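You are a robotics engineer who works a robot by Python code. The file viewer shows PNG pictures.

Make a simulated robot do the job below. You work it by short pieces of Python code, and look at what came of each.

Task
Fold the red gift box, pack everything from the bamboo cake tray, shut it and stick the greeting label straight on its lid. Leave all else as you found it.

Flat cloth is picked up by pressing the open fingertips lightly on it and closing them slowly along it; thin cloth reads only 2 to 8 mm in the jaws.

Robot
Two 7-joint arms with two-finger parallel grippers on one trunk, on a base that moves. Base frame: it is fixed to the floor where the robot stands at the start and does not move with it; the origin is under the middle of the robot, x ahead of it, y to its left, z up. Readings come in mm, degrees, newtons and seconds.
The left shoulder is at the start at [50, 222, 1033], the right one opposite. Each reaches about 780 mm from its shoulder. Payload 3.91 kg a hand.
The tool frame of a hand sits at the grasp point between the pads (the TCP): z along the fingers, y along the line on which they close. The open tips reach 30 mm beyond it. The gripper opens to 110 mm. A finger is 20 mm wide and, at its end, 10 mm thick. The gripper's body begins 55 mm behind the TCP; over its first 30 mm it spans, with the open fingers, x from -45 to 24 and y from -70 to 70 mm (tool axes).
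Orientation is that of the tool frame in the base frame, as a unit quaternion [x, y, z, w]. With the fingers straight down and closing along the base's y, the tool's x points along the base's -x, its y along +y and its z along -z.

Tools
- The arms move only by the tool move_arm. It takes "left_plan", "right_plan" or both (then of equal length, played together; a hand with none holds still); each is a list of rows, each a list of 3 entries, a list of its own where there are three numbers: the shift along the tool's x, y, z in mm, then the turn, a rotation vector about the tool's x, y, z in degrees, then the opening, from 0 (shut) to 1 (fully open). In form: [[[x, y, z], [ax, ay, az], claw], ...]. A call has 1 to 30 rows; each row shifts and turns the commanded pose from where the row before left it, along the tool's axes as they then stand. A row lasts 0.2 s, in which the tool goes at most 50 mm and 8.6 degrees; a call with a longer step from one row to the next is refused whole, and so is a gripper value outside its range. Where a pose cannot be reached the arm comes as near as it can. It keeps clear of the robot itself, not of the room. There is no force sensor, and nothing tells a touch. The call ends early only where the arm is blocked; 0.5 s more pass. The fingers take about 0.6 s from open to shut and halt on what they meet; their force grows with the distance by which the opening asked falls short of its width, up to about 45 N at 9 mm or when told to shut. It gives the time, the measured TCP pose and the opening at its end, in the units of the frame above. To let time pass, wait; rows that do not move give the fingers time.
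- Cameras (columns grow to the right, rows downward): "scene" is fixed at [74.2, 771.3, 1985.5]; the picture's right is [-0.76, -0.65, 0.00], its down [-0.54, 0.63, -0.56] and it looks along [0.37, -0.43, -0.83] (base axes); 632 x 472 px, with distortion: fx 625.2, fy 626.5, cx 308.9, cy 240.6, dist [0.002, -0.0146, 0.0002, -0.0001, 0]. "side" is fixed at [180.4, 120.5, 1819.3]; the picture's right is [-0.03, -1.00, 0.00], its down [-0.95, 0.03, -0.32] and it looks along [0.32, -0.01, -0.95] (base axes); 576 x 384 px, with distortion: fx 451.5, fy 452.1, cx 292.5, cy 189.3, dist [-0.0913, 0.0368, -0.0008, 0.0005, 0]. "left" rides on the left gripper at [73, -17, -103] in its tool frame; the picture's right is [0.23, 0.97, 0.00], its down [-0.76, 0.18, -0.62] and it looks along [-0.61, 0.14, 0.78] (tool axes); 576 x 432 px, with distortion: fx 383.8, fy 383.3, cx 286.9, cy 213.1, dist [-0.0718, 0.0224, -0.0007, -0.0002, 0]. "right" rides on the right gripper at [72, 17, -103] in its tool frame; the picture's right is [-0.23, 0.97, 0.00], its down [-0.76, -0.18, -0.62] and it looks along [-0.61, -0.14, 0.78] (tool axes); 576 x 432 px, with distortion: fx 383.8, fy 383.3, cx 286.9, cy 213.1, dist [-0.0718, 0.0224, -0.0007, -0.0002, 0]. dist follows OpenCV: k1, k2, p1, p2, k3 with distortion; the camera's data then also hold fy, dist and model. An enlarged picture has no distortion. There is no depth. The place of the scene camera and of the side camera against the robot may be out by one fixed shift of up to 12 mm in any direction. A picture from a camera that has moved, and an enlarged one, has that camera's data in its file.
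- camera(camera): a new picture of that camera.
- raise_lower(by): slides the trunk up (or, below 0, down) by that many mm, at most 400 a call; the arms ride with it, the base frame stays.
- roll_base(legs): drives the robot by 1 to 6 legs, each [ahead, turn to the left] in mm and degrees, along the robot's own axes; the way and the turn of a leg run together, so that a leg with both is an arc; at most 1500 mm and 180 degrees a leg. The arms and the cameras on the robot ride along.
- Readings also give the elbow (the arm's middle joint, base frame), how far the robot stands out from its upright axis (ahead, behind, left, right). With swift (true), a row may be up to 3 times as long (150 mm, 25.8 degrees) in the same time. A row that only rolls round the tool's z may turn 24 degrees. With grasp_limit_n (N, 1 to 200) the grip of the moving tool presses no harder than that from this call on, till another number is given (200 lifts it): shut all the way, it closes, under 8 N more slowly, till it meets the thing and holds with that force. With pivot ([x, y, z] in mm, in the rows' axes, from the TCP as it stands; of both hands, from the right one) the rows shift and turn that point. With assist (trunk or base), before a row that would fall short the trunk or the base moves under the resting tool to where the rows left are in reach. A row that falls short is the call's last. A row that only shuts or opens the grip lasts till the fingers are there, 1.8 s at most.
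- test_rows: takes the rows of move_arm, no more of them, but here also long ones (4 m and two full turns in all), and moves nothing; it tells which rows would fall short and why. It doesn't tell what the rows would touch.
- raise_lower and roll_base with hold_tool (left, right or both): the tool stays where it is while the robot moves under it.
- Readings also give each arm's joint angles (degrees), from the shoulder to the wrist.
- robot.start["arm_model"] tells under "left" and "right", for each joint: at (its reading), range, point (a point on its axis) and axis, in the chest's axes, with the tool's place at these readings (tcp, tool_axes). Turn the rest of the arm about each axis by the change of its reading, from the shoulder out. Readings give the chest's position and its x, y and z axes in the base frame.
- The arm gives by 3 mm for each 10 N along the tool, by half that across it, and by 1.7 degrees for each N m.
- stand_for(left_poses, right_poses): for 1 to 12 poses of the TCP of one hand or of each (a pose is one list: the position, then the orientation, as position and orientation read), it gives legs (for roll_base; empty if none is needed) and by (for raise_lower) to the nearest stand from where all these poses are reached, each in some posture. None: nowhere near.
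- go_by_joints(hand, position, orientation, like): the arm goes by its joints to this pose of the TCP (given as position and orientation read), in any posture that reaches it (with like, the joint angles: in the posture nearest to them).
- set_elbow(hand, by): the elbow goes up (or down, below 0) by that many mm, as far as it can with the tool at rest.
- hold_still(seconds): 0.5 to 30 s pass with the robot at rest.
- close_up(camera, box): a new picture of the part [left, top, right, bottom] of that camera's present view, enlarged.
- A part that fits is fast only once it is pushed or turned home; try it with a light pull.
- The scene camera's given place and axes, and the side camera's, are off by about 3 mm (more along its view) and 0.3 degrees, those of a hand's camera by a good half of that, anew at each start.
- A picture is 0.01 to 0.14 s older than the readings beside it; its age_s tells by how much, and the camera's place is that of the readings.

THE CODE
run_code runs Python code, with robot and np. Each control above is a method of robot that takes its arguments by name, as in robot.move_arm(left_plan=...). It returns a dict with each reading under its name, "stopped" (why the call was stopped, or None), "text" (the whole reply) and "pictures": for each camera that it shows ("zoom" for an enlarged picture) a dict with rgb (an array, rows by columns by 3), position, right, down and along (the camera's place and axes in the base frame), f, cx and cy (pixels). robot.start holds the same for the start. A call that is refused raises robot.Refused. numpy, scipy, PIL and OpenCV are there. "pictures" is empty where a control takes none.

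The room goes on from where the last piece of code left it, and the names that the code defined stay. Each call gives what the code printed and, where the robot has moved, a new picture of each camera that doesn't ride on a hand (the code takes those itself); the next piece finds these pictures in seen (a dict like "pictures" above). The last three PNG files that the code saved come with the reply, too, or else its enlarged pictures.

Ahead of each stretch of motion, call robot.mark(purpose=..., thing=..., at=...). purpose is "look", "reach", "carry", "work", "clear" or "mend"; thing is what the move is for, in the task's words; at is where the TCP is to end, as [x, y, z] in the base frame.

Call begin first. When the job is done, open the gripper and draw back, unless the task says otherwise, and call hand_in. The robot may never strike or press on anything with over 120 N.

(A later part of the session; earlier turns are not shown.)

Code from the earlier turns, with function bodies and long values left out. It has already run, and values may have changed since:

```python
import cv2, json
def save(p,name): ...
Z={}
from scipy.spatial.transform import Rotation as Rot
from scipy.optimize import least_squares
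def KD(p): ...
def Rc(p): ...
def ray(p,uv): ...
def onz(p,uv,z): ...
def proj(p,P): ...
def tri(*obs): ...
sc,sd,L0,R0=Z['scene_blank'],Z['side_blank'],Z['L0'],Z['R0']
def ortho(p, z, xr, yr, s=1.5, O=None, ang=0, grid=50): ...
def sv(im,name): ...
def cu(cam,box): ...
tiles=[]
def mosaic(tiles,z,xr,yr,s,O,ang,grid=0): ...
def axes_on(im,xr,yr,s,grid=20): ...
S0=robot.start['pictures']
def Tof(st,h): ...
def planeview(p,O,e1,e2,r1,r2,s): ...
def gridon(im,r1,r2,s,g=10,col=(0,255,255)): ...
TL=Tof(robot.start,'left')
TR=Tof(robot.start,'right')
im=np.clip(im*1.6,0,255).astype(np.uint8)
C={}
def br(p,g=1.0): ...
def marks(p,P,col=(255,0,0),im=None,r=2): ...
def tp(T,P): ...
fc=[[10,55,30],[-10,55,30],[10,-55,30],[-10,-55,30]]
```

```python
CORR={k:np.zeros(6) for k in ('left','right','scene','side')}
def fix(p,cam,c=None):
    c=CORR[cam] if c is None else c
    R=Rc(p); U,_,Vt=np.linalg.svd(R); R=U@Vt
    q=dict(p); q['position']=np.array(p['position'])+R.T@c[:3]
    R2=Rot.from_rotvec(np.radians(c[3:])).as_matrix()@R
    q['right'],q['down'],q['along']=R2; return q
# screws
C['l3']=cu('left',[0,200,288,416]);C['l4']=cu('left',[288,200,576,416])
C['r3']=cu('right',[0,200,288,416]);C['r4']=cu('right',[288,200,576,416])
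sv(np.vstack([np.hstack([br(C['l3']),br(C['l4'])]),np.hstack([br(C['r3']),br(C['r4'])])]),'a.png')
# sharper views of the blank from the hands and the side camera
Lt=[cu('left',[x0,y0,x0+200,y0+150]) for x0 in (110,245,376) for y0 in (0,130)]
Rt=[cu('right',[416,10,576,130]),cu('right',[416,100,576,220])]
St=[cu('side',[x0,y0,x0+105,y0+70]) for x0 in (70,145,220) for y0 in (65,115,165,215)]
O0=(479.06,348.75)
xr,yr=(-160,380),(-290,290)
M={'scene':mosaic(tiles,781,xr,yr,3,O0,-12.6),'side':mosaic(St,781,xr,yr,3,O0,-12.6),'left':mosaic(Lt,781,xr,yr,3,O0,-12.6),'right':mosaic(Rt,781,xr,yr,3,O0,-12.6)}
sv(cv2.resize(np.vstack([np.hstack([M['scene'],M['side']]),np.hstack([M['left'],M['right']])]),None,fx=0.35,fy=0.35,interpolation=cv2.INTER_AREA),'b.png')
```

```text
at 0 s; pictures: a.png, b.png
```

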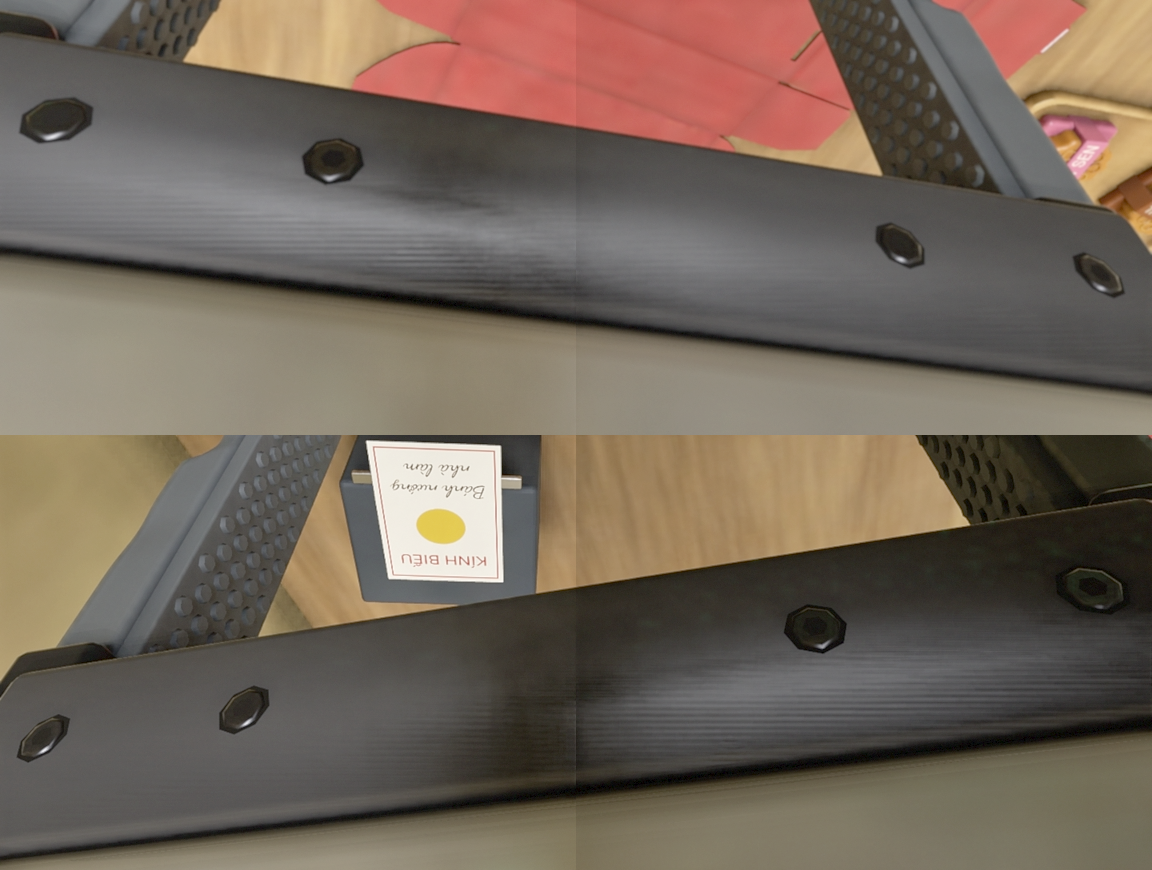

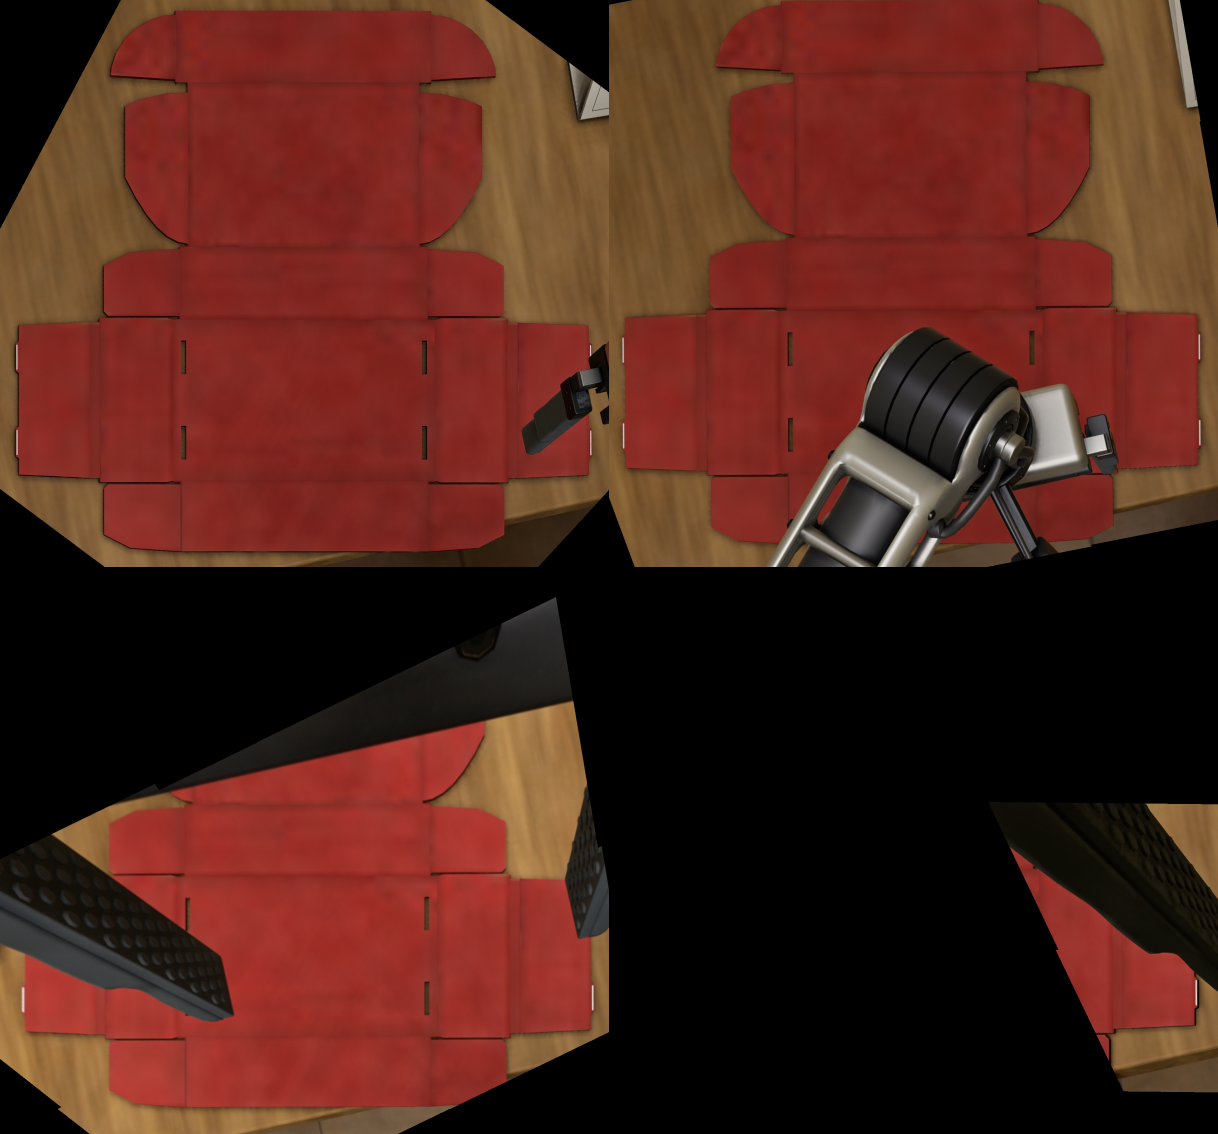

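```python
def redness(im):
    f=im.astype(np.float32); r=f[...,0]-f[...,1]
    m=(r>0.45*f[...,0])&(f[...,0]>70)
    ref=np.median(r[m]) if m.any() else 80
    return np.clip((r/ref-0.35)/0.45,0,1).astype(np.float32)
RM={k:redness(v) for k,v in M.items()}
feat=[(40,115),(-41,115),(40,-114),(-41,-114),(70,272),(-72,272),(-72,-271),(78,193),(-80,193),(78,-192),(-80,-192),(135,180),(135,-180),(-136,180),(-136,-180),(146,113),(146,-113),(280,168),(280,-168),(310,180),(310,-180),(297,115),(297,-115),(368,121),(368,-121)]
bad={'side':[(-41,-114),(-136,180),(-136,-180),(368,121),(368,-121)],'left':[(40,115),(-41,115),(70,272),(78,193),(280,168),(280,-168),(310,180),(310,-180),(297,115),(297,-115),(368,121),(368,-121),(-136,-180)]}
def b2w(u,v,O=O0,ang=-12.6,z=781):
    c,s=np.cos(np.radians(ang)),np.sin(np.radians(ang)); return np.array([O[0]+c*u-s*v,O[1]+s*u+c*v,z])
FULL={'scene':S0['scene'],'side':S0['side'],'left':L0,'right':R0}
obs=[]
for i,(u,v) in enumerate(feat):
    r0,c0=int((380-u)*3),int((290-v)*3); h=54 if abs(v)<116 and abs(u)<50 else 36
    t=RM['scene'][max(r0-h,0):r0+h,c0-h:c0+h]; rr=max(r0-h,0)
    obs.append(('scene',i,proj(FULL['scene'],b2w(u,v))[0]))
    for k in ('side','left','right'):
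        if k=='right' and (u,v) not in [(-72,-271),(-80,-192)]: continue
        if (u,v) in bad.get(k,[]): continue
        a0,b0=max(rr-45,0),max(c0-h-20,0)
        W=RM[k][a0:r0+h+15,b0:c0+h+40]
        res=cv2.matchTemplate(W,t,cv2.TM_CCOEFF_NORMED); _,mx,_,loc=cv2.minMaxLoc(res)
        dr,dc=loc[1]+a0-rr,loc[0]+b0-(c0-h)
        print(k,(u,v),round(mx,2),round(-dr/3,1),round(-dc/3,1))
        if mx>0.8: obs.append((k,i,proj(FULL[k],b2w(u-dr/3,v-dc/3))[0]))
```

```text
side (40, 115) 0.99 7.7 2.3
side (-41, 115) 0.99 7.3 2.0
side (40, -114) 0.99 9.3 1.3
left (40, -114) 0.98 10.3 -2.3
left (-41, -114) 0.99 10.7 -2.3
side (70, 272) 1.0 6.7 3.0
side (-72, 272) 0.99 6.0 2.3
left (-72, 272) 0.99 9.3 -5.3
side (-72, -271) 1.0 9.7 0.0
left (-72, -271) 1.0 11.7 -1.7
right (-72, -271) 0.95 15.0 3.3
side (78, 193) 0.99 7.3 2.7
side (-80, 193) 0.99 6.7 2.0
left (-80, 193) 0.98 10.0 -4.7
side (78, -192) 0.99 10.0 0.7
left (78, -192) 0.99 10.7 -2.3
side (-80, -192) 0.57 9.7 -13.3
left (-80, -192) 1.0 11.3 -2.0
right (-80, -192) 0.89 15.0 3.3
side (135, 180) 1.0 7.7 3.0
left (135, 180) 0.98 8.3 -4.7
side (135, -180) 1.0 10.0 1.0
left (135, -180) 1.0 10.7 -1.7
left (-136, 180) 0.99 10.3 -4.7
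side (146, 113) 0.99 8.0 2.7
left (146, 113) 0.98 8.0 -4.3
side (146, -113) 0.99 9.7 1.3
left (146, -113) 0.98 9.7 -3.0
side (280, 168) 1.0 8.3 3.3
side (280, -168) 1.0 11.0 1.7
side (310, 180) 1.0 8.3 3.7
side (310, -180) 1.0 11.3 1.7
side (297, 115) 0.99 9.0 3.0
side (297, -115) 1.0 10.7 1.7
at 0 s; pictures: none, as the robot has not moved
```

```python
FO=[ # cam, picture, tool point id, pixel
('left',C['l1'],('tip',1,-1),(339,65)),('left',C['l1'],('tip',-1,-1),(339,252)),
('left',C['l2'],('tip',1,1),(808-576,69)),('left',C['l2'],('tip',-1,1),(726-576,222)),
('right',C['r1'],('tip',1,-1),(275,52)),('right',C['r1'],('tip',-1,-1),(356,206)),
('right',C['r2'],('tip',1,1),(767-576,75)),('right',C['r2'],('tip',-1,1),(766-576,258)),
('left',C['l3'],('s',1,-1),(56,120)),('left',C['l3'],('s',0,-1),(333,161)),('left',C['l4'],('s',0,1),(900-576,245)),('left',C['l4'],('s',1,1),(1099-576,275)),
('right',C['r3'],('s',1,-1),(43,738-435)),('right',C['r3'],('s',0,-1),(244,709-435)),('right',C['r4'],('s',0,1),(815-576,629-435)),('right',C['r4'],('s',1,1),(1093-576,590-435))]
print(C['l3']['rgb'].shape)
def fixz(p,cam,c,full):
    # correction is given in the axes of the full camera
    return fix(p,cam,c)
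print(np.array(C['l3']['along']),np.array(L0['along']))
cams=['left','right','scene','side']
def unpack(x):
    c={k:x[6*i:6*i+6] for i,k in enumerate(cams)}
    return c,x[24:27],x[27],x[28:33],x[33:].reshape(-1,2)
def resid(x):
    c,sh,zb,g,F=unpack(x); r=[]
    for k in ('left','right'): r+=list(c[k][:3]/1.8)+list(c[k][3:]/0.17)
    for k in ('scene','side'):
        r+=list((c[k][:3]-Rc(FULL[k])@sh)/np.array([2.5,2.5,5]))+list(c[k][3:]/0.25)
    r+=list(sh/6)
    r+=[(g[0]-56)/0.7,(g[1]-24)/3]
    Pf={k:fix(FULL[k],k,c[k]) for k in cams}
    for k,i,uv in obs: r+=list((proj(Pf[k],[F[i,0],F[i,1],zb])[0]-uv)/(0.2 if k in('scene','side') else 0.4))
    for k,p,idn,uv in FO:
        P=[10*idn[1],g[0]*idn[2],30] if idn[0]=='tip' else [g[1],g[3+idn[1]]*idn[2],g[2]]
        r+=list((proj(fix(p,k,c[k]),tp(TL if k=='left' else TR,P))[0]-uv)/2.0)
    return np.array(r)
x0=np.r_[np.zeros(27),781,[56,24,-60,25,47],np.array([b2w(*f)[:2] for f in feat]).ravel()]
sol=least_squares(resid,x0)
c,sh,zb,g,F=unpack(sol.x)
np.set_printoptions(precision=2)
print(c,sh,zb,g,np.sqrt(np.mean(sol.fun**2)))
cov=np.linalg.inv(sol.jac.T@sol.jac);print('sd z',np.sqrt(cov[27,27]),np.sqrt(np.diag(cov)[33:37]))
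print(sol.fun[-32:])
CORR.update(c)
print(F[:4],F[:4].mean(0))
```

```text
(435, 576, 3)
[ 0.6  0.1 -0.8] [ 0.6  0.1 -0.8]
{'left': array([ 0.13,  3.03, -2.5 ,  0.13, -0.18,  0.02]), 'right': array([ 0.03, -1.18, -1.22,  0.04, -0.02, -0.09]), 'scene': array([-4.67, -1.22, 12.5 , -0.34,  0.06,  0.21]), 'side': array([-0.16, -2.2 ,  9.18, -0.01, -0.02, -0.06])} [ 5.54 -0.64 -6.11] 786.9293467983966 [ 56.9   23.45 -65.78  25.76  47.01] 0.4046798674302345
sd z 1.4468509697012726 [1.34 1.28 1.13 1.3 ]
[-0.05 -0.8   0.46  0.92  0.13 -0.87 -0.13  0.19 -0.44 -0.55  0.63 -0.06  0.36 -0.54  0.26  1.88 -0.03  0.13 -0.13  0.19 -0.19  0.22 -0.1   0.01
 -0.12 -0.05 -0.17  0.24 -0.18 -0.25 -0.08 -0.43]
[[551.68 447.93]
 [473.3  465.22]
 [503.42 226.14]
 [424.86 243.47]] [488.31 345.69]
at 0 s; pictures: none, as the robot has not moved
```

```python
np.set_printoptions(precision=1)
def cu(cam,box):
    p=robot.close_up(camera=cam,box=[int(b) for b in box])['pictures']['zoom']; return fix(p,cam)
def cam(c):
    return fix(robot.camera(camera=c)['pictures'][c],c)
sc0,sd0=fix(S0['scene'],'scene'),fix(S0['side'],'side')
L0f,R0f=fix(L0,'left'),fix(R0,'right')
print('card TL',tri((sc0,(268,82)),(sd0,(329,11))),'TR',tri((sc0,(391,2)),(sd0,(524,17))))
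print('card BL',tri((sc0,(316,196)),(sd0,(321,129))),'BR',tri((sc0,(423,109)),(sd0,(486,134))))
print('card foot far',tri((sc0,(263,156)),(sd0,(321,66))))
for uv in [(0,277),(150,276),(300,273),(525,262),(495,50),(10,60),(200,57)]: print(uv,onz(sd0,uv,785))
for uv in [(275,472),(340,397),(500,208)]: print('sc',uv,onz(sc0,uv,785))
print('hip',[onz(sc0,(568,385),z) for z in (700,800,900)])
print('knee',[onz(sd0,(292,335),z) for z in (400,500)])
save(cu('side',[0,0,288,384]),'a.png')
save(cu('left',[376,0,576,150]),'b.png')
sv(ortho(sd0,785,(200,1000),(-520,980),s=0.8,grid=100),'c.png')
```

```text
card TL (array([ 838.5,   26.2, 1051.7]), [3.0, 3.0]) TR (array([ 817. , -389.4, 1047.7]), [1.6, 1.6])
card BL (array([692.1,  34.9, 788.9]), [0.3, 0.3]) BR (array([ 670.3, -386.2,  785.5]), [0.1, 0.1])
card foot far (array([876.7,  25.9, 791. ]), [0.6, 0.6])
(0, 277) [337.8 799.3 785. ]
(150, 276) [335.5 441.6 785. ]
(300, 273) [334.8  99.4 785. ]
(525, 262) [ 341.5 -425.6  785. ]
(495, 50) [ 924.8 -458.2  785. ]
(10, 60) [934.8 884.4 785. ]
(200, 57) [919.  350.3 785. ]
sc (275, 472) [329.6 576.4 785. ]
sc (340, 397) [329.5 387.  785. ]
sc (500, 208) [ 336.1 -229.3  785. ]
hip [array([ -5.5,  19.5, 700. ]), array([  1.4,  78.2, 800. ]), array([  8.3, 136.9, 900. ])]
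knee [array([205.2, 121.5, 400. ]), array([203.8, 121.4, 500. ])]
at 0 s; pictures: a.png, b.png, c.png
```

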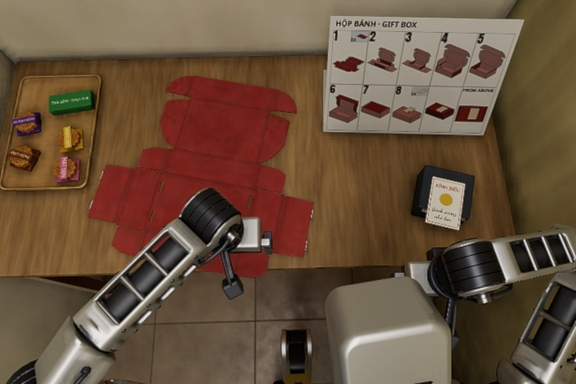

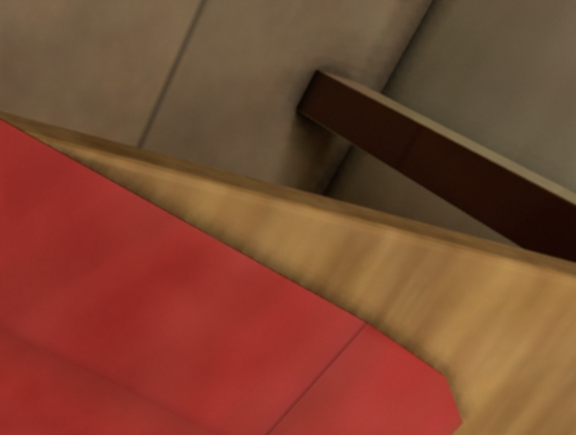

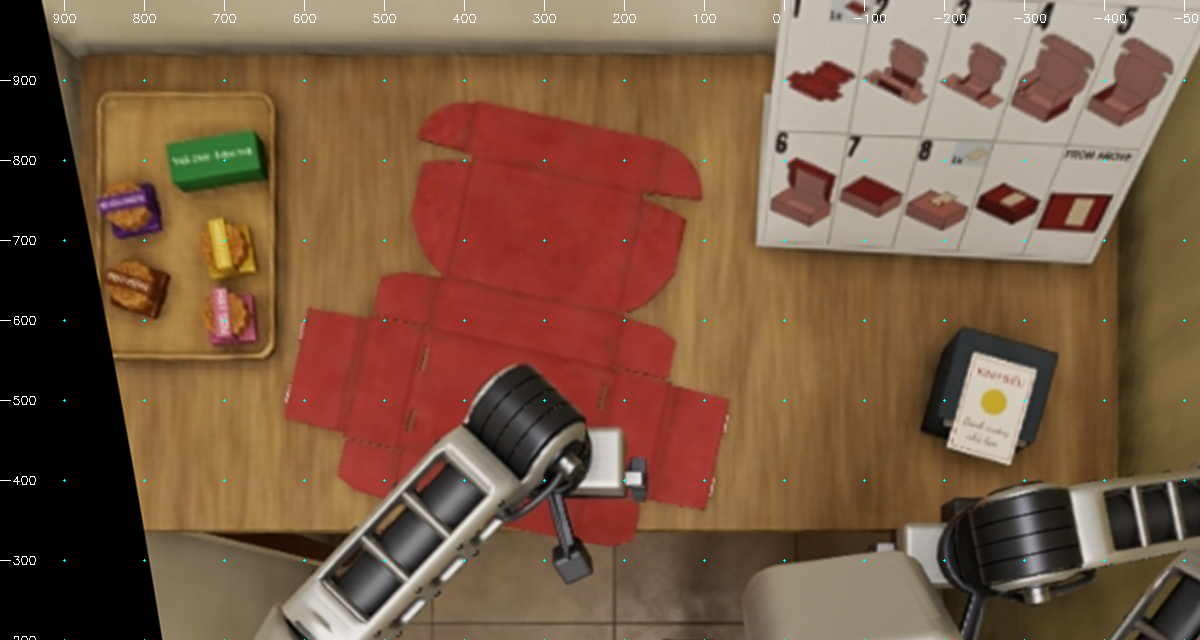

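```python
p=cu('left',[376,0,576,150])
print('left wall foot',onz(p,(385,88),0),onz(p,(430,5),0),onz(p,(330,190),0),'leg',onz(p,(300,108),0),onz(p,(320,70),0))
print('side: left wall foot',onz(sd0,(112,305),0),onz(sd0,(95,370),0))
print('right wall foot',onz(R0f,(172,5),0),onz(R0f,(205,98),0),'leg',onz(R0f,(205,20),0))
print('corner L',onz(sd0,(10,60),785),'R',onz(sc0,(360,22),785))
AM=robot.start['arm_model']
def fk(h,q,full=False):
    m=AM[h];T=np.eye(4);pts=[];axs=[]
    for i in range(7):
        a=np.array(m['axis'][i]);a=a/np.linalg.norm(a);p=np.array(m['point'][i])
        pts.append(T[:3,:3]@p+T[:3,3]);axs.append(T[:3,:3]@a)
        R=Rot.from_rotvec(a*np.radians(q[i]-m['at'][i])).as_matrix();E=np.eye(4);E[:3,:3]=R;E[:3,3]=p-R@p;T=T@E
    T0=np.eye(4);T0[:3,:3]=Rot.from_matrix(np.array(m['tool_axes']).T).as_matrix();T0[:3,3]=m['tcp']
    T=T@T0
    return (T,np.array(pts),np.array(axs)) if full else T
def chestT(x,y,hd,z):
    T=np.eye(4);T[:3,:3]=Rot.from_euler('z',hd,degrees=True).as_matrix();T[:3,3]=(x,y,z);return T
def ik(h,Tw,Ch,q0,it=60,center=0.0):
    Tt=np.linalg.inv(Ch)@Tw;q=np.array(q0,float);rg=np.array(AM[h]['range']);lo,hi=rg[:,0]+2,rg[:,1]-2
    for _ in range(it):
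        T,P,A=fk(h,q,True)
        e=np.r_[Tt[:3,3]-T[:3,3],200*Rot.from_matrix(Tt[:3,:3]@T[:3,:3].T).as_rotvec()]
        if np.linalg.norm(e)<0.2 and _>2: break
        J=np.vstack([np.cross(A,T[:3,3]-P).T,200*A.T])
        w=np.ones(7)
        for k in range(3):
            Jw=J*w;dq=w*(Jw.T@np.linalg.solve(Jw@Jw.T+25*np.eye(6),e))
            b=((q<=lo+1e-6)&(dq<0))|((q>=hi-1e-6)&(dq>0))
            if not b.any():break
            w[b]=0
        dq=np.degrees(dq);dq*=min(1,15/max(np.abs(dq).max(),1e-9))
        q=np.clip(q+dq,lo,hi)
    T,P,A=fk(h,q,True)
    return q,np.linalg.norm(Tt[:3,3]-T[:3,3]),np.degrees(np.linalg.norm(Rot.from_matrix(Tt[:3,:3]@T[:3,:3].T).as_rotvec())),tp(Ch,P)
for h in('left','right'):
    print(fk(h,AM[h]['at'],True)[1]); print(fk(h,np.zeros(7),True))
```

```text
left wall foot [358.2 909.3   0. ] [280.1 907.5   0. ] [464.5 912.    0. ] leg [396.3 832.9   0. ] [358.6 833.1   0. ]
side: left wall foot [337.6 833.7   0. ] [ 93.  880.2   0. ]
right wall foot [ 307.1 -442.3    0. ] [ 588.8 -447.6    0. ] leg [ 367.2 -365.5    0. ]
corner L [934.8 884.4 785. ] R [1033.5 -572.   785. ]
[[ 50.  157.8   0. ]
 [ 50.  222.2   0. ]
 [ 65.5 283.2  63.4]
 [118.3 415.4 216.8]
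 [193.5 361.1 233.8]
 [334.7 225.5 237.7]
 [334.8 225.5 182.7]]
(array([[  -1. ,    0. ,   -0. ,   50. ],
       [   0. ,    1. ,    0. ,  222.1],
       [   0. ,    0. ,   -1. , -775.6],
       [   0. ,    0. ,    0. ,    1. ]]), array([[  50. ,  157.8,    0. ],
       [  50. ,  222.2,    0. ],
       [  50. ,  222.1,  -89.3],
       [  70. ,  222.2, -297.6],
       [  50. ,  222.2, -389.8],
       [  50.1,  222.1, -585.6],
       [  50. ,  222.1, -640.6]]), array([[ 0., -1.,  0.],
       [ 1.,  0., -0.],
       [ 0.,  0.,  1.],
       [ 0., -1., -0.],
       [ 0., -0.,  1.],
       [-0., -1., -0.],
       [ 0., -0.,  1.]]))
[[  50.  -157.8    0. ]
 [  50.  -222.2    0. ]
 [ 122.1 -266.3   28.8]
 [ 294.5 -354.2  108.5]
 [ 294.7 -274.6  159.1]
 [ 260.4 -100.7  242.4]
 [ 260.4 -100.7  187.4]]
(array([[  -1. ,   -0. ,    0. ,   50.1],
       [  -0. ,    1. ,   -0. , -222.1],
       [  -0. ,   -0. ,   -1. , -775.6],
       [   0. ,    0. ,    0. ,    1. ]]), array([[  50. , -157.8,    0. ],
       [  50. , -222.2,    0. ],
       [  50.1, -222.2,  -89.3],
       [  70. , -222.2, -297.6],
       [  50. , -222.2, -389.8],
       [  50. , -222.2, -585.6],
       [  50.1, -222.2, -640.6]]), array([[ 0., -1.,  0.],
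       [-1.,  0., -0.],
       [ 0., -0., -1.],
       [ 0., -1., -0.],
       [ 0.,  0., -1.],
       [ 0., -1.,  0.],
       [ 0., -0., -1.]]))
at 0 s; pictures: 061_zoom.png
```

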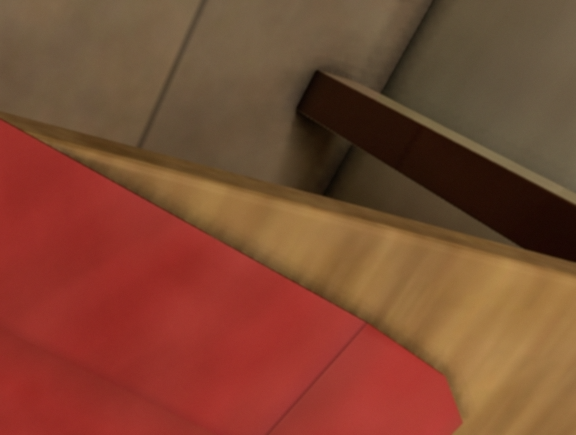

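```python
from scipy.spatial.transform import Slerp
def Rx(a): return Rot.from_euler('x',a,degrees=True).as_matrix()
def Ry(a): return Rot.from_euler('y',a,degrees=True).as_matrix()
def Rz(a): return Rot.from_euler('z',a,degrees=True).as_matrix()
RD=np.diag([-1.,1,-1])
def mk(R,p):
    T=np.eye(4);T[:3,:3]=R;T[:3,3]=p;return T
ZT=785.0
BOX=mk(Rz(-12.4),[487.5,345.8,ZT])
def ori(back=0,left=0,yaw=0):
    # back: wrist leans toward the robot; left: wrist leans to +v; yaw about vertical
    return Rz(yaw)@Rx(-left)@Ry(-back)@RD
def pose(pt,R,tool=(0,0,30),B=None):
    B=BOX if B is None else B
    return B@mk(R,np.array(pt,float)-R@np.array(tool,float))
def row(A,B_,g):
    D=np.linalg.inv(A)@B_
    return [[round(float(x),3) for x in D[:3,3]],[round(float(x),3) for x in np.degrees(Rot.from_matrix(D[:3,:3]).as_rotvec())],round(float(np.clip(g/110,0,1)),4)]
ST=robot.start
CMD={h:Tof(ST,h) for h in('left','right')}; GR={'left':110.,'right':110.}
def vtest(h,poses,stand,g=110,other=None):
    Ch=chestT(*stand);Now=chestT(0,-1,-0.1,1033.2);X=Now@np.linalg.inv(Ch)
    A=CMD[h];rows=[]
    for T in poses: rows.append(row(A,X@T,g));A=X@T
    kw={h+'_plan':rows}
    try: return robot.test_rows(**kw)['text']
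    except robot.Refused as e: return 'REF '+str(e)
for stand in [(60,315,0,1033),(60,315,0,1150),(110,315,0,1100)]:
    print(stand)
    print(' front',vtest('right',[pose((-140,-108,80),ori(20)),pose((-140,-108,-5),ori(20)),pose((-140,-108,-5),ori(30)),pose((-140,-108,-5),ori(40))],stand,0))
    print(' dust',vtest('right',[pose((222,-171,60),ori(0),(0,-55,30)),pose((222,-171,0),ori(0),(0,-55,30))],stand))
    print(' hold',vtest('left',[pose((-15,60,60),ori(0)),pose((-15,60,0),ori(0))],stand))
```

```text
(60, 315, 0, 1033)
 front every row is in reach
 dust every row is in reach
 hold left hand would fall short: row 1, 2 (row 1: joint 1, 2 at its end (1 is at the shoulder); short by 37.0 mm and 2.0 degrees; another posture of the arm reaches the last pose; with assist the robot looks for a place from which the rows are in reach)
(60, 315, 0, 1150)
 front every row is in reach
 dust right hand would fall short: row 2 (row 2: the arm is stretched; short by 25.0 mm and 0.0 degrees; the last pose is in reach with the trunk moved by -50.0 mm; with assist the robot looks for a place from which the rows are in reach)
 hold left hand would fall short: row 1, 2 (row 1: joint 1, 2 at its end (1 is at the shoulder); short by 88.0 mm and 3.0 degrees; another posture of the arm reaches the last pose; with assist the robot looks for a place from which the rows are in reach)
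(110, 315, 0, 1100)
 front right hand would fall short: row 1, 2, 3, 4 (row 1: the arm would meet the robot's body; short by 95.0 mm and 8.0 degrees; no clear posture reaches the last pose from here; it does with the base -100.0 mm ahead and 0.0 to the left; with assist the robot looks for a place from which the rows are in reach)
 dust every row is in reach
 hold left hand would fall short: row 1, 2 (row 1: joint 1, 2 at its end (1 is at the shoulder); short by 40.0 mm and 2.0 degrees; another posture of the arm reaches the last pose; with assist the robot looks for a place from which the rows are in reach)
at 0 s; pictures: scene, side
```

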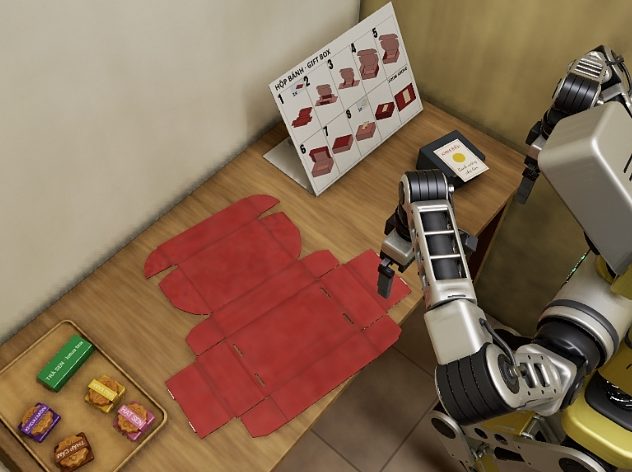

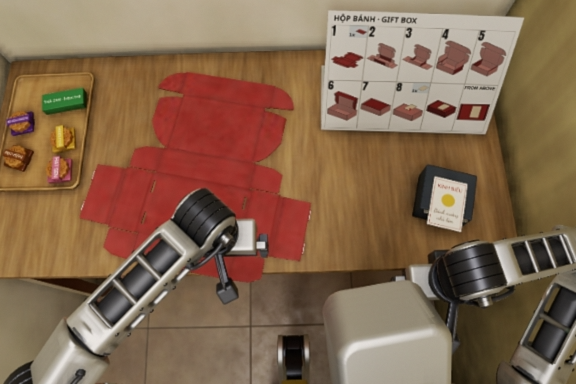

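```python
def scan(h,T,Ch,seed=(80,40,-60,90,-40,90,-110)):
    out=[]
    for j1 in (20,50,80,110):
        for j3 in (-30,-60,-90):
            s=list(seed);s[0]=j1;s[2]=j3
            q,ep,er,P=ik(h,T,Ch,s)
            if ep<1 and er<0.5: out.append((P[3][2],q,P[3]))
    out.sort(key=lambda a:a[0]); last=-1e9
    for z,q,e in out:
        if z-last>20: print('  ',q,e); last=z
Ch=chestT(60,315,0,1033)
for nm,T in [('ready',pose((-15,60,170),ori(0))),('hold',pose((-15,60,2),ori(0))),('lside',pose((0,220,2),ori(0))),('lin',pose((0,110,30),ori(0,-30)))]:
    print(nm,T[:3,3]);scan('left',T,Ch)
for nm,T in [('front',pose((-140,-108,-5),ori(35))),('dust',pose((222,-171,0),ori(0),(0,-55,30))),('rside',pose((0,-220,2),ori(0)))]:
    print(nm,T[:3,3]);scan('right',T,Ch)
```

```text
ready [485.7 407.6 985. ]
   [  94.2   26.3  -68.3   95.9  -83.4  113.  -120.7] [ 383.8  652.3 1060.5]
   [  99.5   27.8  -75.3   95.9  -79.2  107.9 -121.5] [ 377.7  659.  1082.9]
   [ 105.1   28.8  -82.6   95.9  -75.   102.9 -122.7] [ 370.5  663.1 1105.8]
   [ 115.2   28.9  -95.9   95.9  -67.4   94.2 -125.7] [ 355.3  663.6 1146.3]
hold [485.7 407.6 817. ]
   [  64.9   26.7  -63.6  102.4 -109.7  107.9 -125.1] [361.8 655.1 924.8]
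   [  70.6   28.9  -70.8  102.4 -104.9  102.6 -123.4] [366.7 664.3 949.4]
   [  76.5   30.3  -78.2  102.4 -100.4   97.2 -122.1] [370.5 670.4 974.5]
   [  82.2   31.   -85.2  102.4  -96.4   92.2 -121.4] [373.2 673.4 998.5]
   [  88.1   31.1  -92.6  102.4  -92.3   86.9 -121. ] [ 375.   673.8 1023.4]
   [  93.2   30.7  -98.9  102.4  -88.8   82.4 -121. ] [ 375.9  671.9 1044.9]
   [ 100.3   29.2 -107.7  102.4  -83.7   75.9 -121.4] [ 375.9  665.8 1075.1]
lside [534.7 560.7 817. ]
   [  61.2   43.8  -53.9   94.8 -109.8  105.9 -150.8] [313.7 731.6 934.4]
   [  71.9   47.9  -69.7   94.7 -101.5   97.5 -148.4] [315.3 745.2 973.3]
   [  82.4   49.5  -84.3   94.8  -94.9   90.3 -147.3] [ 317.1  750.4 1007.4]
   [  90.    49.5  -94.8   94.8  -90.4   85.2 -147.1] [ 318.6  750.5 1031.3]
   [  97.    48.7 -104.6   94.8  -86.1   80.4 -147.3] [ 320.1  748.  1053.8]
lin [507.9 438.6 841. ]
   [  88.5   19.8  -93.3   95.3 -105.9  113.  -119.2] [ 396.7  619.2 1024.4]
   [  94.    19.2 -100.1   95.3 -100.7  107.7 -117.9] [ 397.1  616.4 1049.8]
   [ 100.8   17.6 -108.5   95.3  -94.4  100.9 -117. ] [ 395.6  608.8 1081.2]
   [ 106.5   15.4 -115.6   95.3  -89.    94.9 -116.8] [ 392.3  598.5 1107.6]
front [310.8 274.1 804.6]
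   [  85.6    2.9 -107.3  140.3 -123.7  112.9  -30.9] [ 406.9   96.5 1004.5]
   [  89.7    1.6 -109.2  140.3 -121.4  109.2  -28.4] [ 408.   103.3 1024.9]
   [  96.3   -0.9 -112.1  140.3 -118.   102.9  -24.6] [ 406.3  116.  1058.4]
   [ 103.3   -4.  -114.9  140.3 -114.9   95.9  -21.1] [ 399.6  131.4 1093. ]
   [ 112.1   -8.3 -118.   140.3 -111.6   86.6  -17.1] [ 383.9  153.4 1134.4]
dust [679.4 184.8 815. ]
   [  82.1    4.   -69.    28.6 -111.7   92.6 -144.9] [406.4  90.8 999.3]
   [  87.7    4.9  -92.    28.6  -89.1   86.9 -143.8] [ 408.    87.3 1020.3]
rside [440.3 130.9 817. ]
   [  56.5   45.2  -55.4  118.6 -106.5  108.6 -104. ] [ 301.  -106.7  920.4]
   [  63.7   48.   -64.2  118.6 -102.8  103.  -102.4] [ 304.2 -116.5  946.7]
   [  72.3   50.2  -74.4  118.6  -99.1   96.9 -101.2] [ 307.3 -123.5  975.6]
   [  79.7   51.1  -83.1  118.6  -96.3   92.  -100.6] [ 309.5 -126.4  999.1]
   [  87.3   51.3  -92.1  118.6  -93.5   87.1 -100.2] [ 311.4 -127.  1022.9]
   [  94.9   50.7 -101.   118.6  -90.7   82.2 -100. ] [ 313.1 -125.3 1046.6]
   [ 103.7   49.1 -111.4  118.6  -87.3   76.1 -100.1] [ 314.7 -120.  1075.3]
at 0 s; pictures: none, as the robot has not moved
```

```python
STAND=(55,315,0,1033.2)
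def show(r,hs=('left','right')):
    print('stopped',r['stopped'],'t',r['clock'],'base',r['robot x, y, heading'],'chest',r['chest position'],'out',r['stands out'])
    for h in hs: print(' ',h,r[h+'_position'],'w',r[h+'_width'],'q',r[h+'_joint angles'],'elbow',r[h+'_elbow'])
Tready=pose((-12,65,170),ori(18))
Tn=chestT(0,0,-0.1,1033.2)@np.linalg.inv(chestT(*STAND))@Tready
q,ep,er,P=ik('left',Tready,chestT(*STAND),[99,27,-75,96,-79,100,-121]);print(q,ep,P[3],Tn[:3,3])
robot.mark(purpose='reach',thing='red gift box',at=[float(x) for x in Tready[:3,3]])
r=robot.go_by_joints(hand='left',position=[float(x) for x in Tn[:3,3]],orientation=[float(x) for x in Rot.from_matrix(Tn[:3,:3]).as_quat()],like=[float(x) for x in q])
print(r['text'])
```

```text
[ 101.2   35.8  -76.9  111.8  -90.5   96.9 -116.4] 4.7372841749249e-05 [ 352.3  695.3 1086.6] [425.9  98.1 983.5]
clock: 4.3
left_position: [425.2, 97.4, 983.6]
left_orientation: [0.106, 0.982, -0.017, 0.156]
left_width: 110.1
left_joint angles: [99.2, 35.3, -74.8, 111.8, -91.8, 98.4, -116.3]
left_elbow: [298.6, 378.6, 1079.8]
right_position: [260.5, -100.1, 1086.0]
right_orientation: [0.001, 1.0, 0.001, 0.001]
right_width: 110.0
right_joint angles: [111.3, 29.5, -58.9, 116.4, -51.2, 115.3, -78.6]
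right_elbow: [294.6, -357.3, 1139.8]
trunk travel left (down, up): [-275.0, 207.0]
robot x, y, heading: [0.1, -2.4, -0.1]
stands out: [458.0, 293.0, 443.0, 422.0]
chest position: [-0.0, -0.1, 1034.0]
chest axes: [[1.0, 0.0, 0.0], [0.0, 1.0, 0.0], [0.0, 0.0, 1.0]]
at 4 s; pictures: scene, side
```

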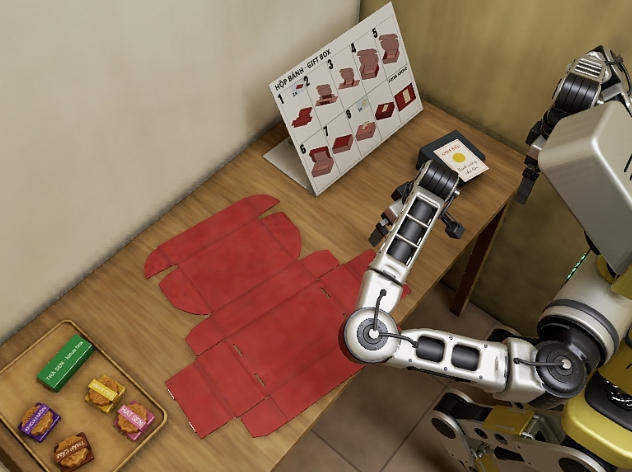

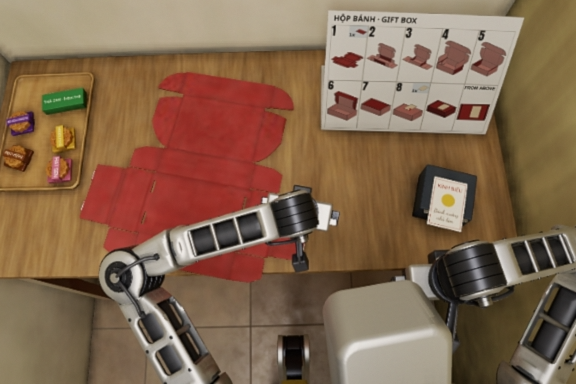

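```python
Z['L1']=cam('left'); Z['L1st']=r
Z['tray_sd']=[cu('side',[0,68,105,138]),cu('side',[0,125,105,195])]
Z['tray_sc']=[cu('scene',[10,315,130,405]),cu('scene',[0,382,120,472]),cu('scene',[60,360,180,450])]
Z['lab_sd']=cu('side',[395,160,500,235]);Z['lab_sc']=cu('scene',[400,115,507,195]);Z['lab_r']=cu('right',[140,170,300,290])
Z['card_sd']=cu('side',[430,75,520,135])
save(Z['L1'],'a.png')
r=robot.roll_base(legs=[[0,80.2],[322,0],[0,-80.1]])
show(r)
```

```text
stopped None t 13.3 base [67.6, 325.5, -0.7] chest [65.3, 325.0, 1033.5] out [458.0, 293.0, 443.0, 422.0]
  left [492.6, 418.2, 983.3] w 110.1 q [99.9, 35.5, -75.7, 111.8, -91.3, 97.6, -116.7] elbow [367.5, 699.3, 1083.1]
  right [324.5, 221.0, 1084.9] w 110.0 q [111.3, 29.5, -58.8, 116.4, -51.3, 115.3, -78.7] elbow [355.7, -34.9, 1139.9]
at 13 s; pictures: scene, side, a.png
```

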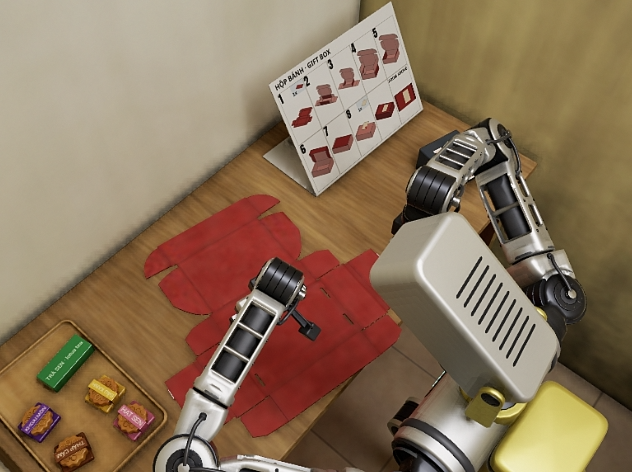

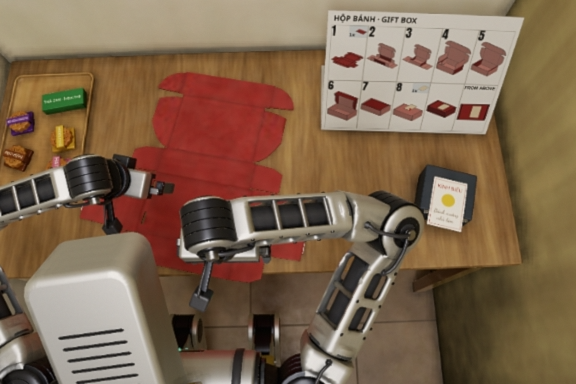

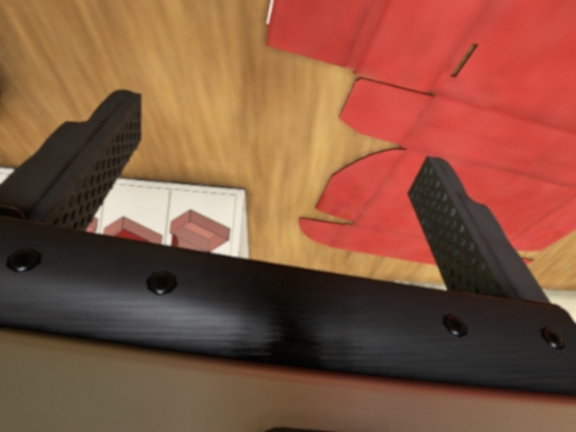

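```python
ST=r
Z['L2']=cam('left');Z['R2']=cam('right')
# flat model of the blank, box frame (u,v)
half={'base':[(-77,0),(-77,124.7),(77,124.7),(77,0)],
'front':[(-77,0),(-77,118),(-144.5,118),(-144.5,0)],
'fear':[(-80,118),(-80,187),(-84,190.7),(-128,190.7),(-141,166),(-144,118)],
'back':[(77,0),(77,118),(146,118),(146,0)],
'bear':[(80,118),(80,187),(84,190.7),(128,190.7),(141,166),(144,118)],
'lid':[(146,0),(146,110.5),(302.5,110.5),(302.5,0)],
'dust':[(148.5,110.5),(152,122),(161,135),(177,149),(194,161),(212,170.3),(280,170.3),(287,154),(292,132),(293,110.5)],
'tuck':[(302.5,0),(302.5,121.5),(371,121.5),(371,0)],
'tear':[(305,121.5),(308.5,183.3),(322,181),(341,171),(356,155),(365,136),(367,121.5)],
'outer':[(-78.3,124.7),(-78.3,194.3),(78.3,194.3),(78.3,124.7)],
'strip':[(-74,194.3),(-74,204),(74,204),(74,194.3)],
'inner':[(-74,204),(-71.3,271.5),(-55,271.5),(-54,274.7),(-27,274.7),(-26,271.5),(26,271.5),(27,274.7),(54,274.7),(55,271.5),(71.3,271.5),(74,204)],
'slot1':[(25,112.3),(25,117.2),(56.5,117.2),(56.5,112.3)],'slot2':[(-25,112.3),(-25,117.2),(-56.5,117.2),(-56.5,112.3)]}
def hinge(pt,ax,a):
    R=Rot.from_rotvec(np.array(ax,float)*np.radians(a)).as_matrix();p=np.array(pt,float);return mk(R,p-R@p)
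def panelT(A):
    g=lambda k:A.get(k,0.);zc=1.0;T={}
    I=np.eye(4)
    F=hinge((-77,0,zc),(0,1,0),g('front'));Bk=hinge((77,0,zc),(0,-1,0),g('back'))
    Ld=Bk@hinge((146,0,zc),(0,-1,0),g('lid'));Tk=Ld@hinge((302.5,0,zc),(0,-1,0),g('tuck'))
    for s,n in((1,'L'),(-1,'R')):
        H=lambda v,k:hinge((0,s*v,zc),(s,0,0),g(k+n))
        T['base',s]=T['slot1',s]=T['slot2',s]=I;T['front',s]=F;T['back',s]=Bk;T['lid',s]=Ld;T['tuck',s]=Tk
        T['fear',s]=F@H(118,'fear');T['bear',s]=Bk@H(118,'bear');T['dust',s]=Ld@H(110.5,'dust');T['tear',s]=Tk@H(121.5,'tear')
        T['outer',s]=H(124.7,'outer');T['strip',s]=T['outer',s]@H(194.3,'strip');T['inner',s]=T['strip',s]@H(204,'inner')
    return T
def polys(A,B=None,z=1.0):
    B=BOX if B is None else B;T=panelT(A)
    return {(k,s):tp(B@T[k,s],[(u,s*v,z) for u,v in half[k]]) for (k,s) in T}
def draw(p,A,B=None,z=1.0,only=None,up=2,col=(0,255,255),gam=True):
    im=br(p) if gam else p['rgb'].copy()
    im=np.ascontiguousarray(cv2.resize(im,None,fx=up,fy=up,interpolation=cv2.INTER_CUBIC))
    for (k,s),P in polys(A,B,z).items():
        if only and k not in only: continue
        cl=not(k in('base','front','back','lid','tuck'))
        Q=np.vstack([P,P[:1]]) if cl else P
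        for a,b in zip(Q[:-1],Q[1:]):
            n=max(2,int(np.linalg.norm(a-b)/5)+1);X=np.linspace(a,b,n)
            Xc=(X-p['position'])@Rc(p).T;ok=(Xc[:,2]>20)&(np.hypot(Xc[:,0],Xc[:,1])<1.3*Xc[:,2])
            for uv in (proj(p,X[ok]) if ok.any() else []):
                cv2.circle(im,(int((uv[0]+0.5)*up),int((uv[1]+0.5)*up)),1,col,-1)
    return im
sv(draw(Z['L2'],{},z=2),'a.png');sv(draw(Z['R2'],{},z=2),'b.png');sv(draw(fix(Z['L1'],'left',np.zeros(6)),{},z=2),'c.png')
```

```text
at 13 s; pictures: a.png, b.png, c.png
```

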